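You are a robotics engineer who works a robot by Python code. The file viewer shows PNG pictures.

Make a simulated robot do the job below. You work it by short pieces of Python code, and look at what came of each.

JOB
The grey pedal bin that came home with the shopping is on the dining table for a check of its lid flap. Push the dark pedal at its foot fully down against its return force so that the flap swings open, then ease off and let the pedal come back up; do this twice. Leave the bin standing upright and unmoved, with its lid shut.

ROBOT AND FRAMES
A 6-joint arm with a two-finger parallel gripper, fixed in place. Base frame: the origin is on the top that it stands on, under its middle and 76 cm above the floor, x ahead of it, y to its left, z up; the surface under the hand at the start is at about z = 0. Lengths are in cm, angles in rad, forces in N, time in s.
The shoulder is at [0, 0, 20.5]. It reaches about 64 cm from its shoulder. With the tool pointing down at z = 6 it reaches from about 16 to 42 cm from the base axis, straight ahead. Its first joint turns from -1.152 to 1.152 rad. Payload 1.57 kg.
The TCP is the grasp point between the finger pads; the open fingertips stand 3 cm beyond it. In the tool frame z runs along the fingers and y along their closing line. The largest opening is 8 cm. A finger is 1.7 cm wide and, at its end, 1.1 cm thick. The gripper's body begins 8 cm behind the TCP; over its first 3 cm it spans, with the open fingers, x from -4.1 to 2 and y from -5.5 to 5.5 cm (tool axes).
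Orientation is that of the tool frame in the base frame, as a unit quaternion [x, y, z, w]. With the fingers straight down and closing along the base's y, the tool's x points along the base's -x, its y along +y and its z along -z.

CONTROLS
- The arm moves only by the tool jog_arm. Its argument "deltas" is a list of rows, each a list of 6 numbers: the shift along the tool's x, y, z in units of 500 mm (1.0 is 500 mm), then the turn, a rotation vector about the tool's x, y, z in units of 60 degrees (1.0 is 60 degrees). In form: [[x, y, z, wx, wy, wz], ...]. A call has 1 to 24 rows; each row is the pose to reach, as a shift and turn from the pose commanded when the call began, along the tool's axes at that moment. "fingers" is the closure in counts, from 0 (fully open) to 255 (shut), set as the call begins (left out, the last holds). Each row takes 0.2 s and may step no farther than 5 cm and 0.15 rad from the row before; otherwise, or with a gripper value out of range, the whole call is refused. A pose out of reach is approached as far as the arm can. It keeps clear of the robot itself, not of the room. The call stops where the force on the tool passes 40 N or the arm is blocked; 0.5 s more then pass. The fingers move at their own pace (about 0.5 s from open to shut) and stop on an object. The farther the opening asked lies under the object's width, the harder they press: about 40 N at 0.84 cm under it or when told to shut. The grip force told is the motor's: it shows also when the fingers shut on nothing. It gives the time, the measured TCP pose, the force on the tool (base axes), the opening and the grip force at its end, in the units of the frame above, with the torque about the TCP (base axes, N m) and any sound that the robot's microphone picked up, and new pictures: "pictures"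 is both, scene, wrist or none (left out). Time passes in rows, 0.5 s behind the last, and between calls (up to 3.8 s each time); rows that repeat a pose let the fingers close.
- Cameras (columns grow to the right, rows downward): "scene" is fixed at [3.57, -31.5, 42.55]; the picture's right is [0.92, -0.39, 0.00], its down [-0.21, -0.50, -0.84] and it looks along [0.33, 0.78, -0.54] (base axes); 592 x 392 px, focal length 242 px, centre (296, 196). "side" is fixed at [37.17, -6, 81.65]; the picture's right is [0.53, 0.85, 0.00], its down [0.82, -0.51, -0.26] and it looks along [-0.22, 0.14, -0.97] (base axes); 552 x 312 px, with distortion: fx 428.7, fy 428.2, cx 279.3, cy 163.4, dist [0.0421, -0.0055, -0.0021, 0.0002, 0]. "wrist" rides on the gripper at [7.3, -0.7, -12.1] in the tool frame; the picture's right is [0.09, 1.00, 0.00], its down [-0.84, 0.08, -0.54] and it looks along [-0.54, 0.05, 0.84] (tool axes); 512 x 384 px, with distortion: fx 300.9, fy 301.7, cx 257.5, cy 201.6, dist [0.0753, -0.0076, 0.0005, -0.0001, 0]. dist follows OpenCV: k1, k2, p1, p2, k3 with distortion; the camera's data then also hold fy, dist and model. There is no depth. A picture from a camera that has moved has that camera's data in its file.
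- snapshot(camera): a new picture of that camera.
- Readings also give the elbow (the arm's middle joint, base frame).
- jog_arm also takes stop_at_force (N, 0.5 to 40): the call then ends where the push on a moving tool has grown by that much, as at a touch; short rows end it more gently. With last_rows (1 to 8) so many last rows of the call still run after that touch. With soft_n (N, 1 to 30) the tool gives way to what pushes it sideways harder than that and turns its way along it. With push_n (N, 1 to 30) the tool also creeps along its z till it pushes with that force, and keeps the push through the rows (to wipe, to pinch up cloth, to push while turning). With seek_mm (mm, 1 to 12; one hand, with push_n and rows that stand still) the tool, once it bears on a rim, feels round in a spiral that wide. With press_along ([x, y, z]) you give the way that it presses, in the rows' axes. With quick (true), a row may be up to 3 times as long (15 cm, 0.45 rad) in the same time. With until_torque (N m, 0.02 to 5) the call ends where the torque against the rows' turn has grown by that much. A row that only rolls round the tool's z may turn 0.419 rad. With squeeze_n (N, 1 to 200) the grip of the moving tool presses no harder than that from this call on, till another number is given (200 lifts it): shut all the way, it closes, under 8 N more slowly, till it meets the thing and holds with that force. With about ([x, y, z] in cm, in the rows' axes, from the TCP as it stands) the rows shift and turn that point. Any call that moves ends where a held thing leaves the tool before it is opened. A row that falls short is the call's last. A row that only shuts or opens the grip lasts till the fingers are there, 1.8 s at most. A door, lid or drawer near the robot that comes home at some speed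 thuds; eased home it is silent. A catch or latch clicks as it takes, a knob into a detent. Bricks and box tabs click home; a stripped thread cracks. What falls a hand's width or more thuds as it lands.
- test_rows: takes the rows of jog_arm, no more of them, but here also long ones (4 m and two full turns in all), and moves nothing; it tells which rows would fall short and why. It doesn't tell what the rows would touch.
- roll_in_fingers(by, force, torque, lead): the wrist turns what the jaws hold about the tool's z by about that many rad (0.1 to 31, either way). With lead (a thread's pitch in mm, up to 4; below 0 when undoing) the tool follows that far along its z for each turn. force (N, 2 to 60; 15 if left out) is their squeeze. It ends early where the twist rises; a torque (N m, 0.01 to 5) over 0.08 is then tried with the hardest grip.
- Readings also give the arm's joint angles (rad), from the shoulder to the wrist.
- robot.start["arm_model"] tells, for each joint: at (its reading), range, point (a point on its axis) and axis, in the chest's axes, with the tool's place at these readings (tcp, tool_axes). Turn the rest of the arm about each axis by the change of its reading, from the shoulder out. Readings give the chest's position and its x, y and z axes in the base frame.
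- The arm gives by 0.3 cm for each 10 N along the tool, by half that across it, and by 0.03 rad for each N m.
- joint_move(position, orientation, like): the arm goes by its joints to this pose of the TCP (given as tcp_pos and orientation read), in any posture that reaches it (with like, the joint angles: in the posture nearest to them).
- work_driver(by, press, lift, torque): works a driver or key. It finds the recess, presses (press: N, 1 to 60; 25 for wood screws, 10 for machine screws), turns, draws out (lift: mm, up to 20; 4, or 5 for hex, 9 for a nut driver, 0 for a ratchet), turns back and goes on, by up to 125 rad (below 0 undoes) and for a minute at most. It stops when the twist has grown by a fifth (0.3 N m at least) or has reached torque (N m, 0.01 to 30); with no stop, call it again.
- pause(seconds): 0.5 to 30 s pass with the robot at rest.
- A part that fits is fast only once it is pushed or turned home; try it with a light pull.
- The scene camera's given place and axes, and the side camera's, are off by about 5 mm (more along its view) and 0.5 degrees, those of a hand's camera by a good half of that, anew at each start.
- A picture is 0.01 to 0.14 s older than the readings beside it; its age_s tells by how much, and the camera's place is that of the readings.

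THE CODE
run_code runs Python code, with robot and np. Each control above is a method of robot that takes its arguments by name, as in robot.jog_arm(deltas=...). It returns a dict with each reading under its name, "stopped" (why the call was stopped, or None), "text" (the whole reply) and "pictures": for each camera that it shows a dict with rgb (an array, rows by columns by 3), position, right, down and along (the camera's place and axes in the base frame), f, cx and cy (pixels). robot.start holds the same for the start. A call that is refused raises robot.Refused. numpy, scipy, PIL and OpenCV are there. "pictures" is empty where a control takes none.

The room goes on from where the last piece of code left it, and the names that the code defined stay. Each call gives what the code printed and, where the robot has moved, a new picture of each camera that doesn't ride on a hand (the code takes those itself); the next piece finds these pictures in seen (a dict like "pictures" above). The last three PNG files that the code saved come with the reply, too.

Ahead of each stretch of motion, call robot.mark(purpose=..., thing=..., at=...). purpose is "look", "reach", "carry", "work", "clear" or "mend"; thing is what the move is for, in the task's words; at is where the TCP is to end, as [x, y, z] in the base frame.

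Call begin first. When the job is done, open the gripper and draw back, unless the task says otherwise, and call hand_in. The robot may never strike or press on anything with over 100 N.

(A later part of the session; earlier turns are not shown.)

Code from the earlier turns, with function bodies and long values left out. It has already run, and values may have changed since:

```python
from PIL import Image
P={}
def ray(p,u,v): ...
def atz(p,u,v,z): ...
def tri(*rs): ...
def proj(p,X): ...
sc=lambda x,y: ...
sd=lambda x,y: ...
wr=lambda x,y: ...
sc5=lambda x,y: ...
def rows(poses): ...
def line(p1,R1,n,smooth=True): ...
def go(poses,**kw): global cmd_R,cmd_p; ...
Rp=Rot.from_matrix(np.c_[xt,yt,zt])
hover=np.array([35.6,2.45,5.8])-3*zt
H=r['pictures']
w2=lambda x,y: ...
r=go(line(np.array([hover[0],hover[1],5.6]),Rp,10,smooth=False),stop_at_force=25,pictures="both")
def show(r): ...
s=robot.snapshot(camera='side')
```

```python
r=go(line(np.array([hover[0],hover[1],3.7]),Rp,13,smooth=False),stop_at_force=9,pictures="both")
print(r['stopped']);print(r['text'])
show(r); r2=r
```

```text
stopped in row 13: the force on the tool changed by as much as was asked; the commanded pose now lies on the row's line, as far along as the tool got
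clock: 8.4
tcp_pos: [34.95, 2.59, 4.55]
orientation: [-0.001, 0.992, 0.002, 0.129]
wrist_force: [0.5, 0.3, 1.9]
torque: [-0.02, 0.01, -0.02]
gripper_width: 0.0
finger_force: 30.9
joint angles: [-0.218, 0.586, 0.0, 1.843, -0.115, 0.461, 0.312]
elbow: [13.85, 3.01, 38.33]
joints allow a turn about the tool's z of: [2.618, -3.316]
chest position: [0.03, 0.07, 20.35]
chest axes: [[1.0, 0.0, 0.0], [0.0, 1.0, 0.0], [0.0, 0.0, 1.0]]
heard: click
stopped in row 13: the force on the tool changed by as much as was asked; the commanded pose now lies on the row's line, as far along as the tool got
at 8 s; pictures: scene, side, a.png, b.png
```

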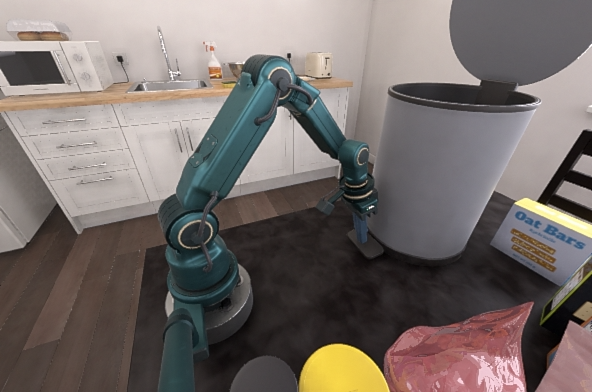

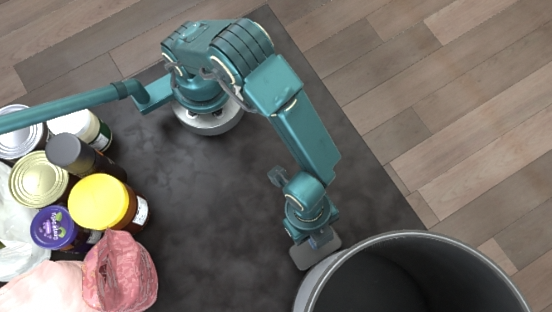

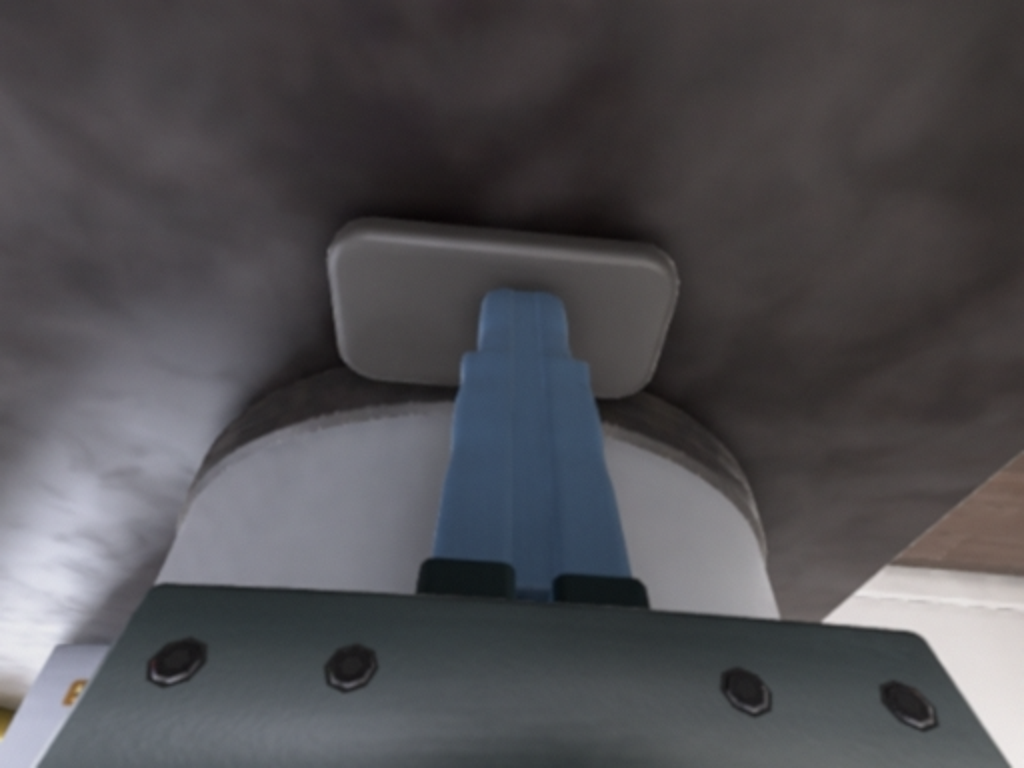

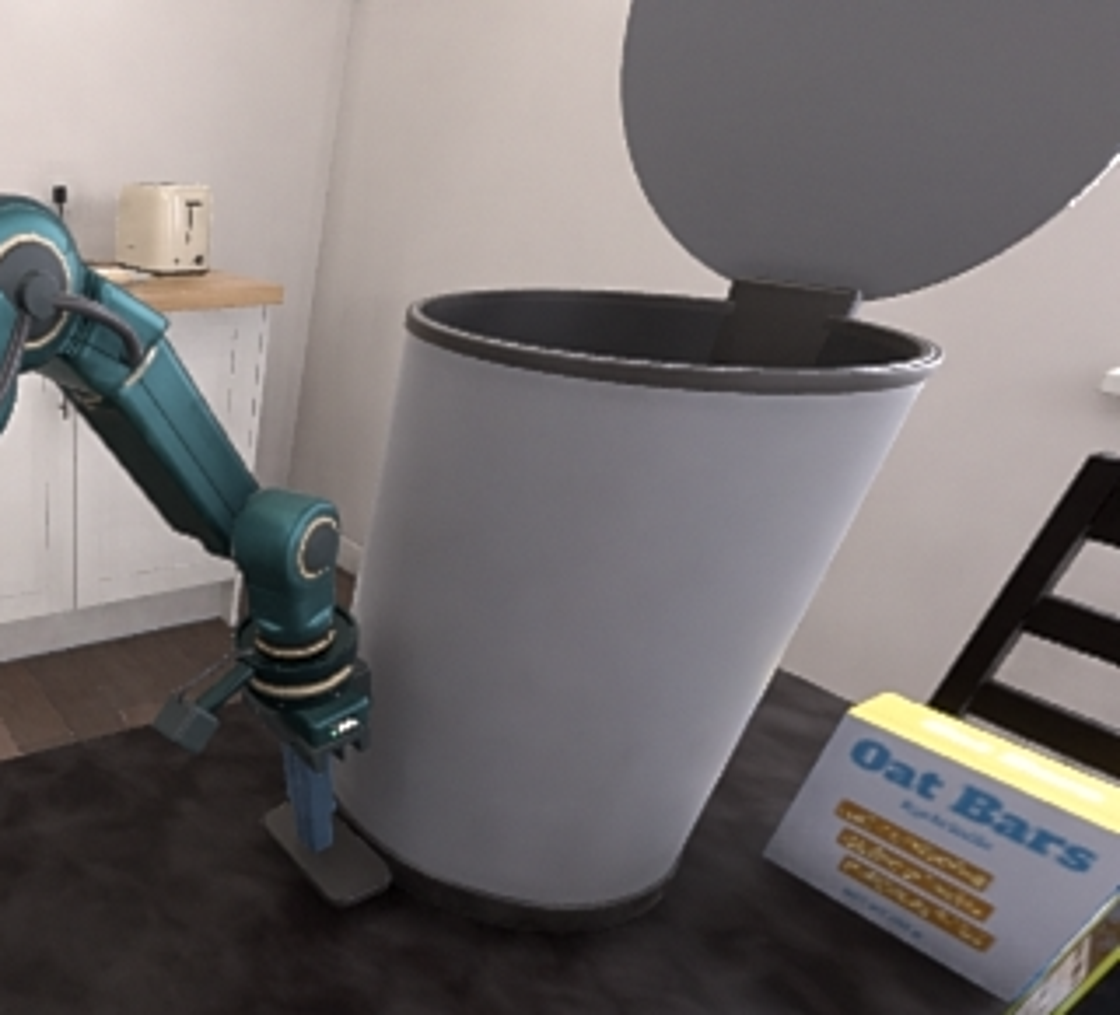

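```python
cmd_p=np.array([hover[0],hover[1],4.48])
up=np.array([hover[0],hover[1],7.9])
robot.mark(purpose="work",thing="dark pedal: ease off and let it come back up",at=[float(v) for v in up])
r=go(line(up,Rp,13),pictures="both")
print(r['stopped']);print(r['text'])
show(r); r3=r
```

```text
None
clock: 11.3
tcp_pos: [34.74, 2.64, 7.94]
orientation: [-0.001, 0.992, 0.002, 0.129]
wrist_force: [1.2, -1.0, -0.2]
torque: [0.0, 0.05, 0.03]
gripper_width: 0.0
finger_force: 31.9
joint angles: [-0.222, 0.496, 0.0, 1.798, -0.093, 0.595, 0.288]
elbow: [12.34, 2.8, 39.2]
joints allow a turn about the tool's z of: [2.618, -3.316]
chest position: [0.03, 0.07, 20.35]
chest axes: [[1.0, 0.0, 0.0], [0.0, 1.0, 0.0], [0.0, 0.0, 1.0]]
heard: thud
at 11 s; pictures: scene, side, a.png, b.png
```

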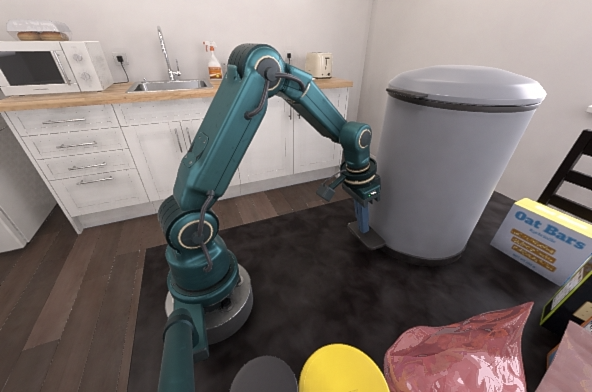

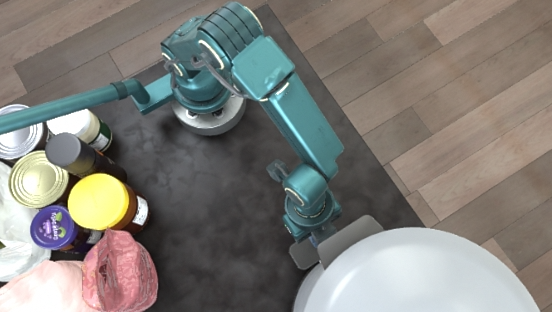

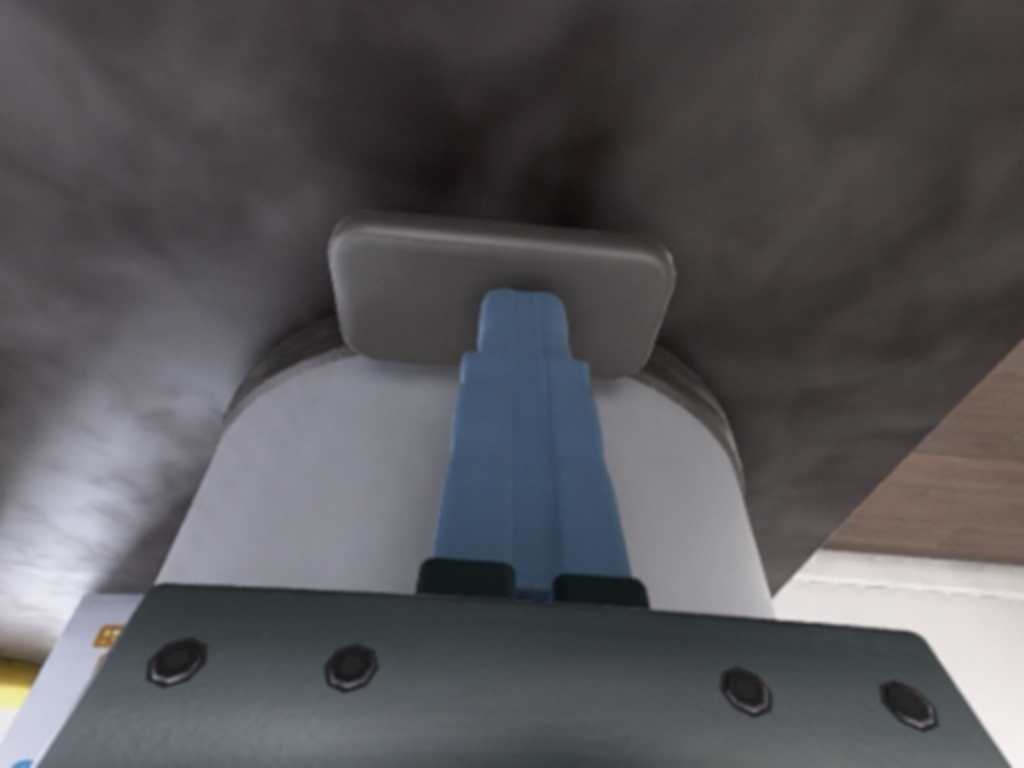

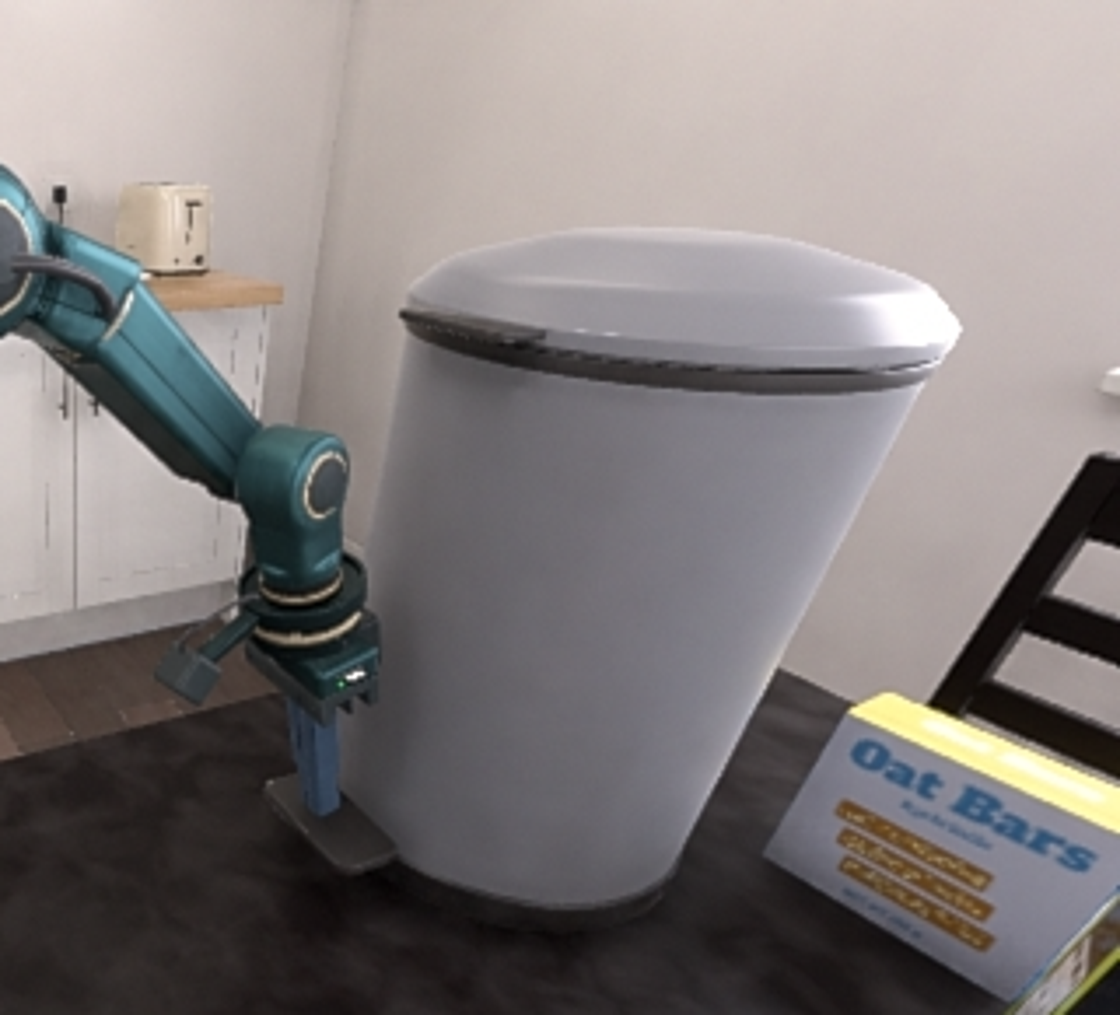

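```python
robot.mark(purpose="work",thing="dark pedal: second push down",at=[34.8,2.45,4.5])
r=go(line(np.array([hover[0],hover[1],3.95]),Rp,15),stop_at_force=24,pictures="both")
print(r['stopped']);print(r['text'])
show(r); r4=r
```

```text
None
clock: 14.8
tcp_pos: [34.9, 2.58, 4.6]
orientation: [-0.002, 0.991, 0.001, 0.132]
wrist_force: [-2.3, -3.2, 14.7]
torque: [-0.07, 0.02, 0.0]
gripper_width: 0.0
finger_force: 31.2
joint angles: [-0.222, 0.583, 0.0, 1.855, -0.127, 0.447, 0.326]
elbow: [14.1, 2.96, 37.78]
joints allow a turn about the tool's z of: [2.618, -3.316]
chest position: [0.03, 0.07, 20.35]
chest axes: [[1.0, 0.0, 0.0001], [0.0, 1.0, 0.0], [-0.0001, 0.0, 1.0]]
heard: click
at 15 s; pictures: scene, side, a.png, b.png
```

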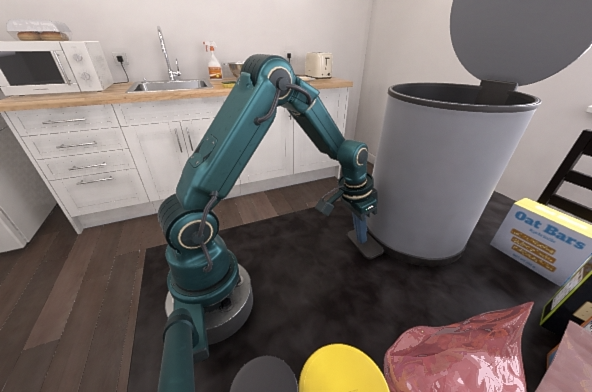

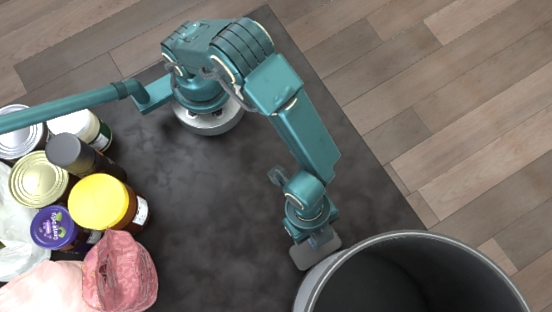

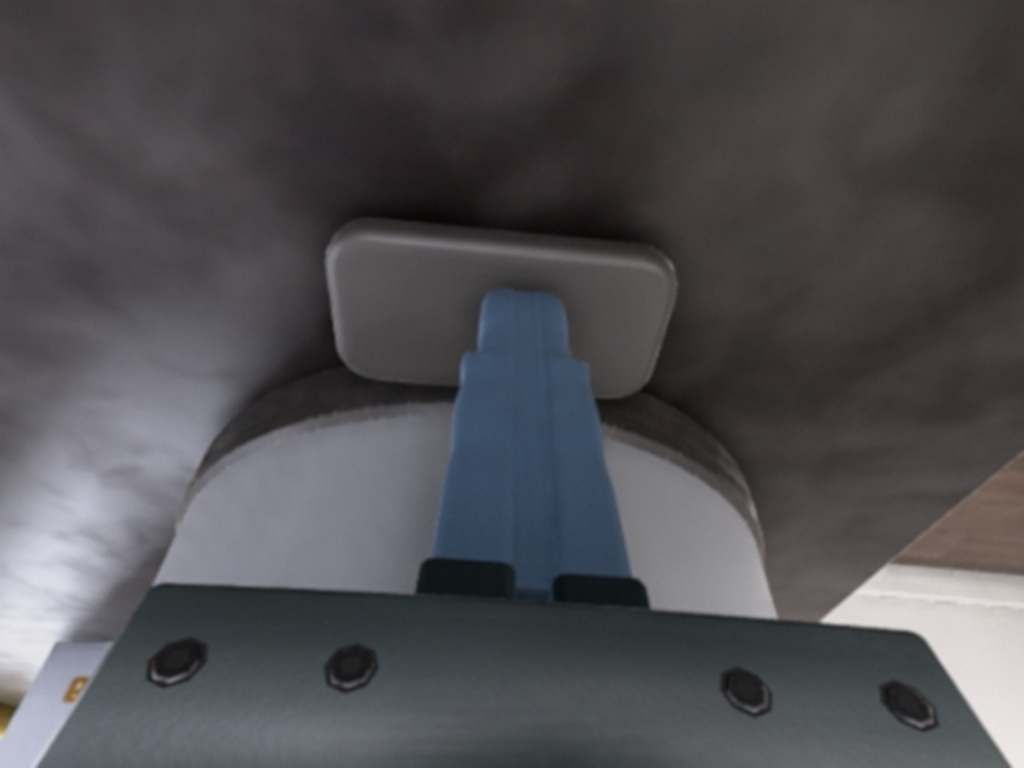

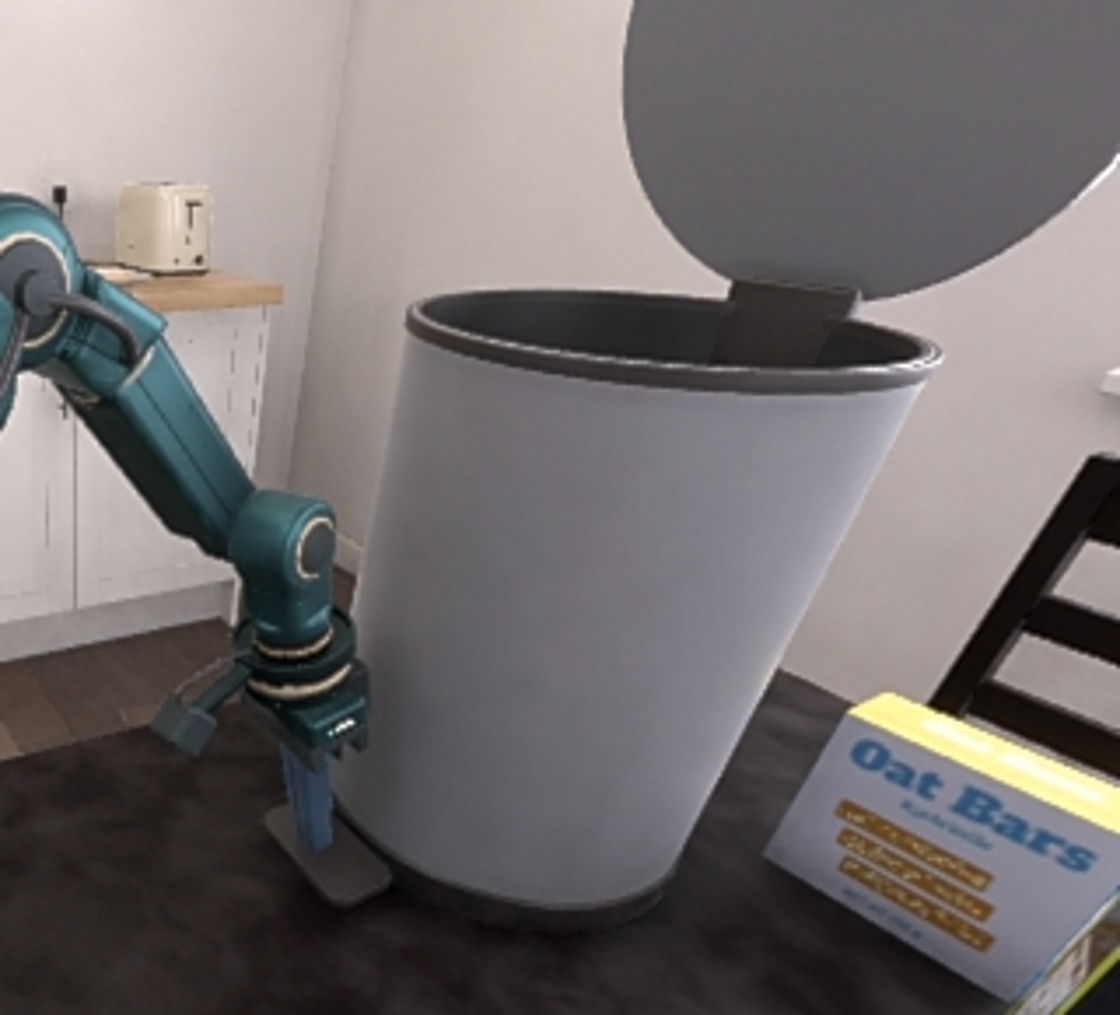

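```python
zs=[4.15,4.45,4.75,5.05,5.35,5.65,5.9,6.1,6.27,6.4]+list(np.linspace(6.4,7.25,13)[1:])+[7.45,7.9]
robot.mark(purpose="work",thing="dark pedal: ease off and let it come back up",at=[float(v) for v in up])
r=go([(np.array([hover[0],hover[1],z]),Rp) for z in zs],pictures="both")
print(r['stopped']);print(r['text'])
show(r); r5=r
```

```text
None
clock: 19.9
tcp_pos: [34.86, 2.55, 7.83]
orientation: [-0.001, 0.991, 0.002, 0.13]
wrist_force: [-0.3, -0.3, 1.4]
torque: [-0.01, -0.03, -0.02]
gripper_width: 0.0
finger_force: 31.2
joint angles: [-0.22, 0.497, 0.0, 1.796, -0.093, 0.595, 0.288]
elbow: [12.57, 2.68, 39.24]
joints allow a turn about the tool's z of: [2.618, -3.316]
chest position: [0.03, 0.07, 20.35]
chest axes: [[1.0, 0.0, 0.0], [0.0, 1.0, 0.0], [0.0, 0.0, 1.0]]
heard: thud
at 20 s; pictures: scene, side, a.png, b.png
```

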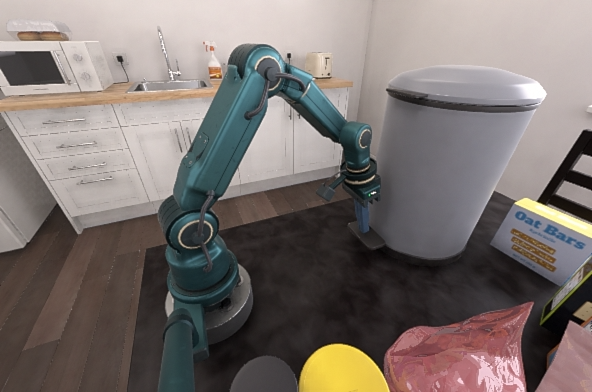

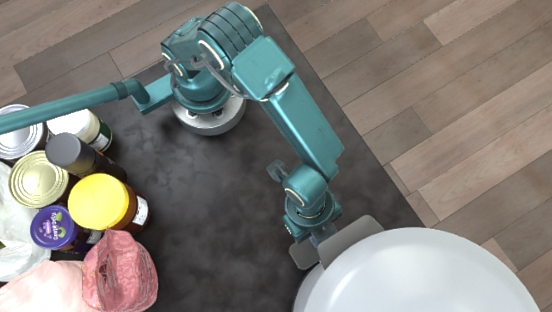

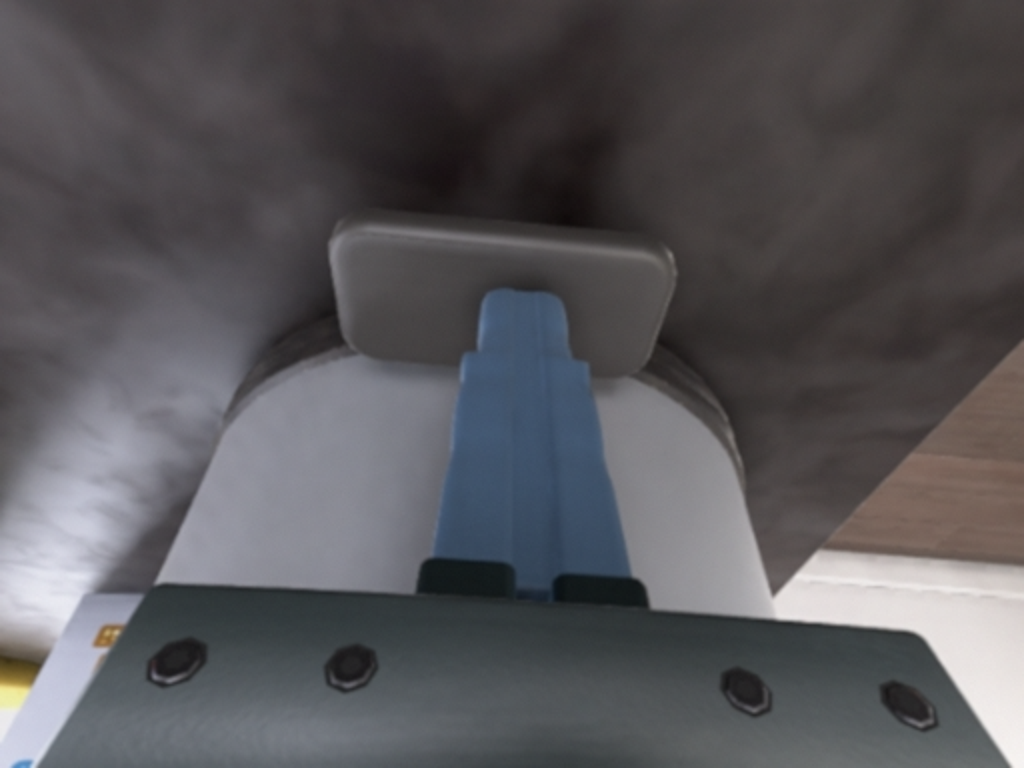

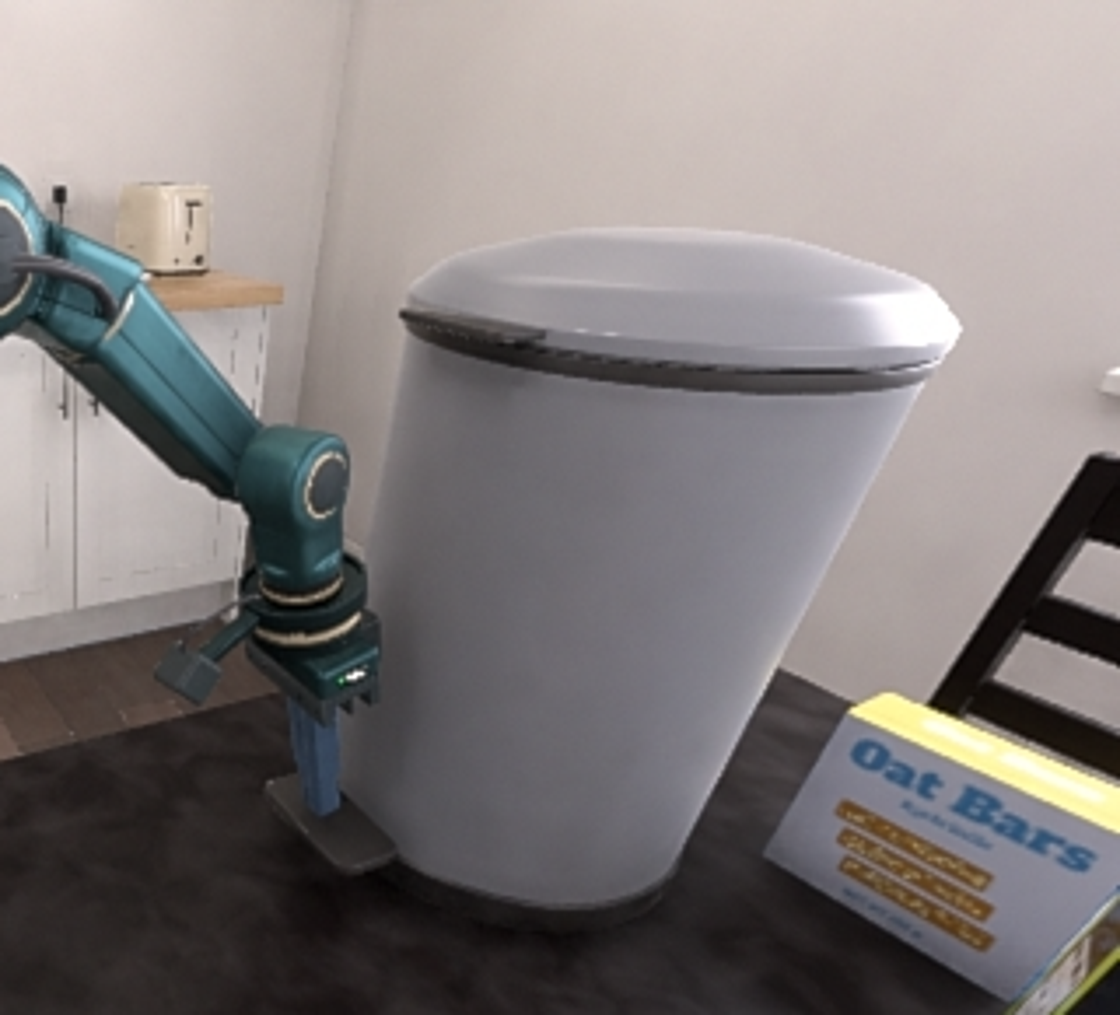

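```python
end=np.array([26.,2.45,17.])
robot.mark(purpose="clear",thing="grey pedal bin",at=[float(v) for v in end])
r=go(line(end,Rp,7),fingers=0)
print(r['stopped']);print(r['text'])
out=[]
for c,n in (('scene','a.png'),('side','b.png')):
    a=P[c]['rgb'].astype(float); b=robot.snapshot(camera=c)['pictures'][c]['rgb'].astype(float)
    d=np.clip(np.abs(a-b)*4,0,255).astype(np.uint8)
    Image.fromarray(d).resize((d.shape[1]*2,d.shape[0]*2)).save(n)
```

```text
None
clock: 21.9
tcp_pos: [25.98, 2.56, 16.95]
orientation: [-0.001, 0.991, 0.001, 0.13]
wrist_force: [0.1, -0.3, -0.6]
torque: [0.0, -0.03, -0.04]
gripper_width: 7.99
finger_force: 0.0
joint angles: [-0.312, -0.033, 0.0, 2.035, -0.096, 0.892, 0.36]
elbow: [1.15, 0.44, 43.29]
joints allow a turn about the tool's z of: [2.618, -3.316]
chest position: [0.03, 0.07, 20.35]
chest axes: [[1.0, 0.0, 0.0], [0.0, 1.0, 0.0], [0.0, 0.0, 1.0]]
at 22 s; pictures: scene, side, a.png, b.png
```

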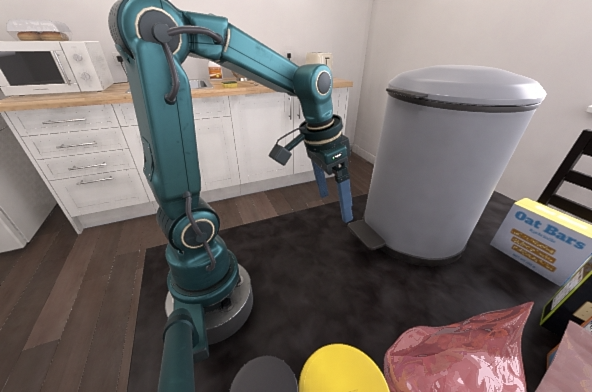

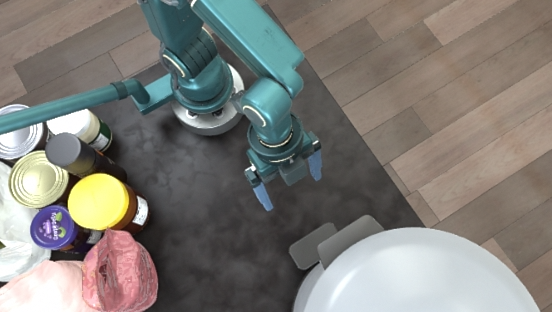

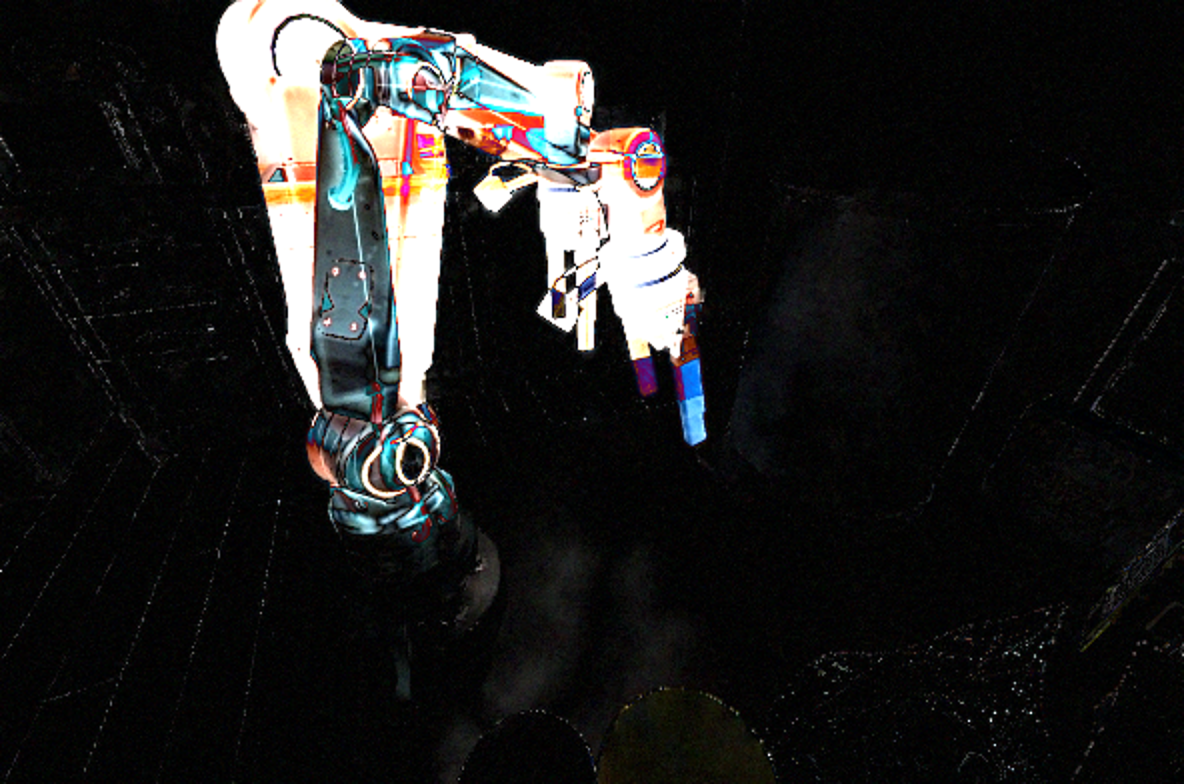

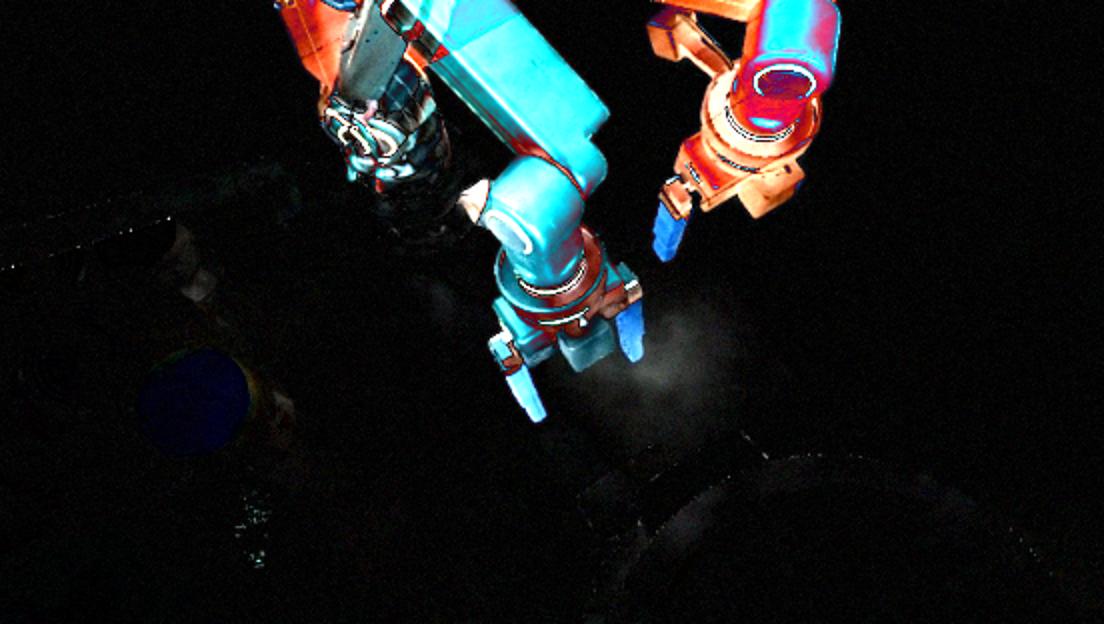

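Request:
hand_in()

```text
Handed in.
```

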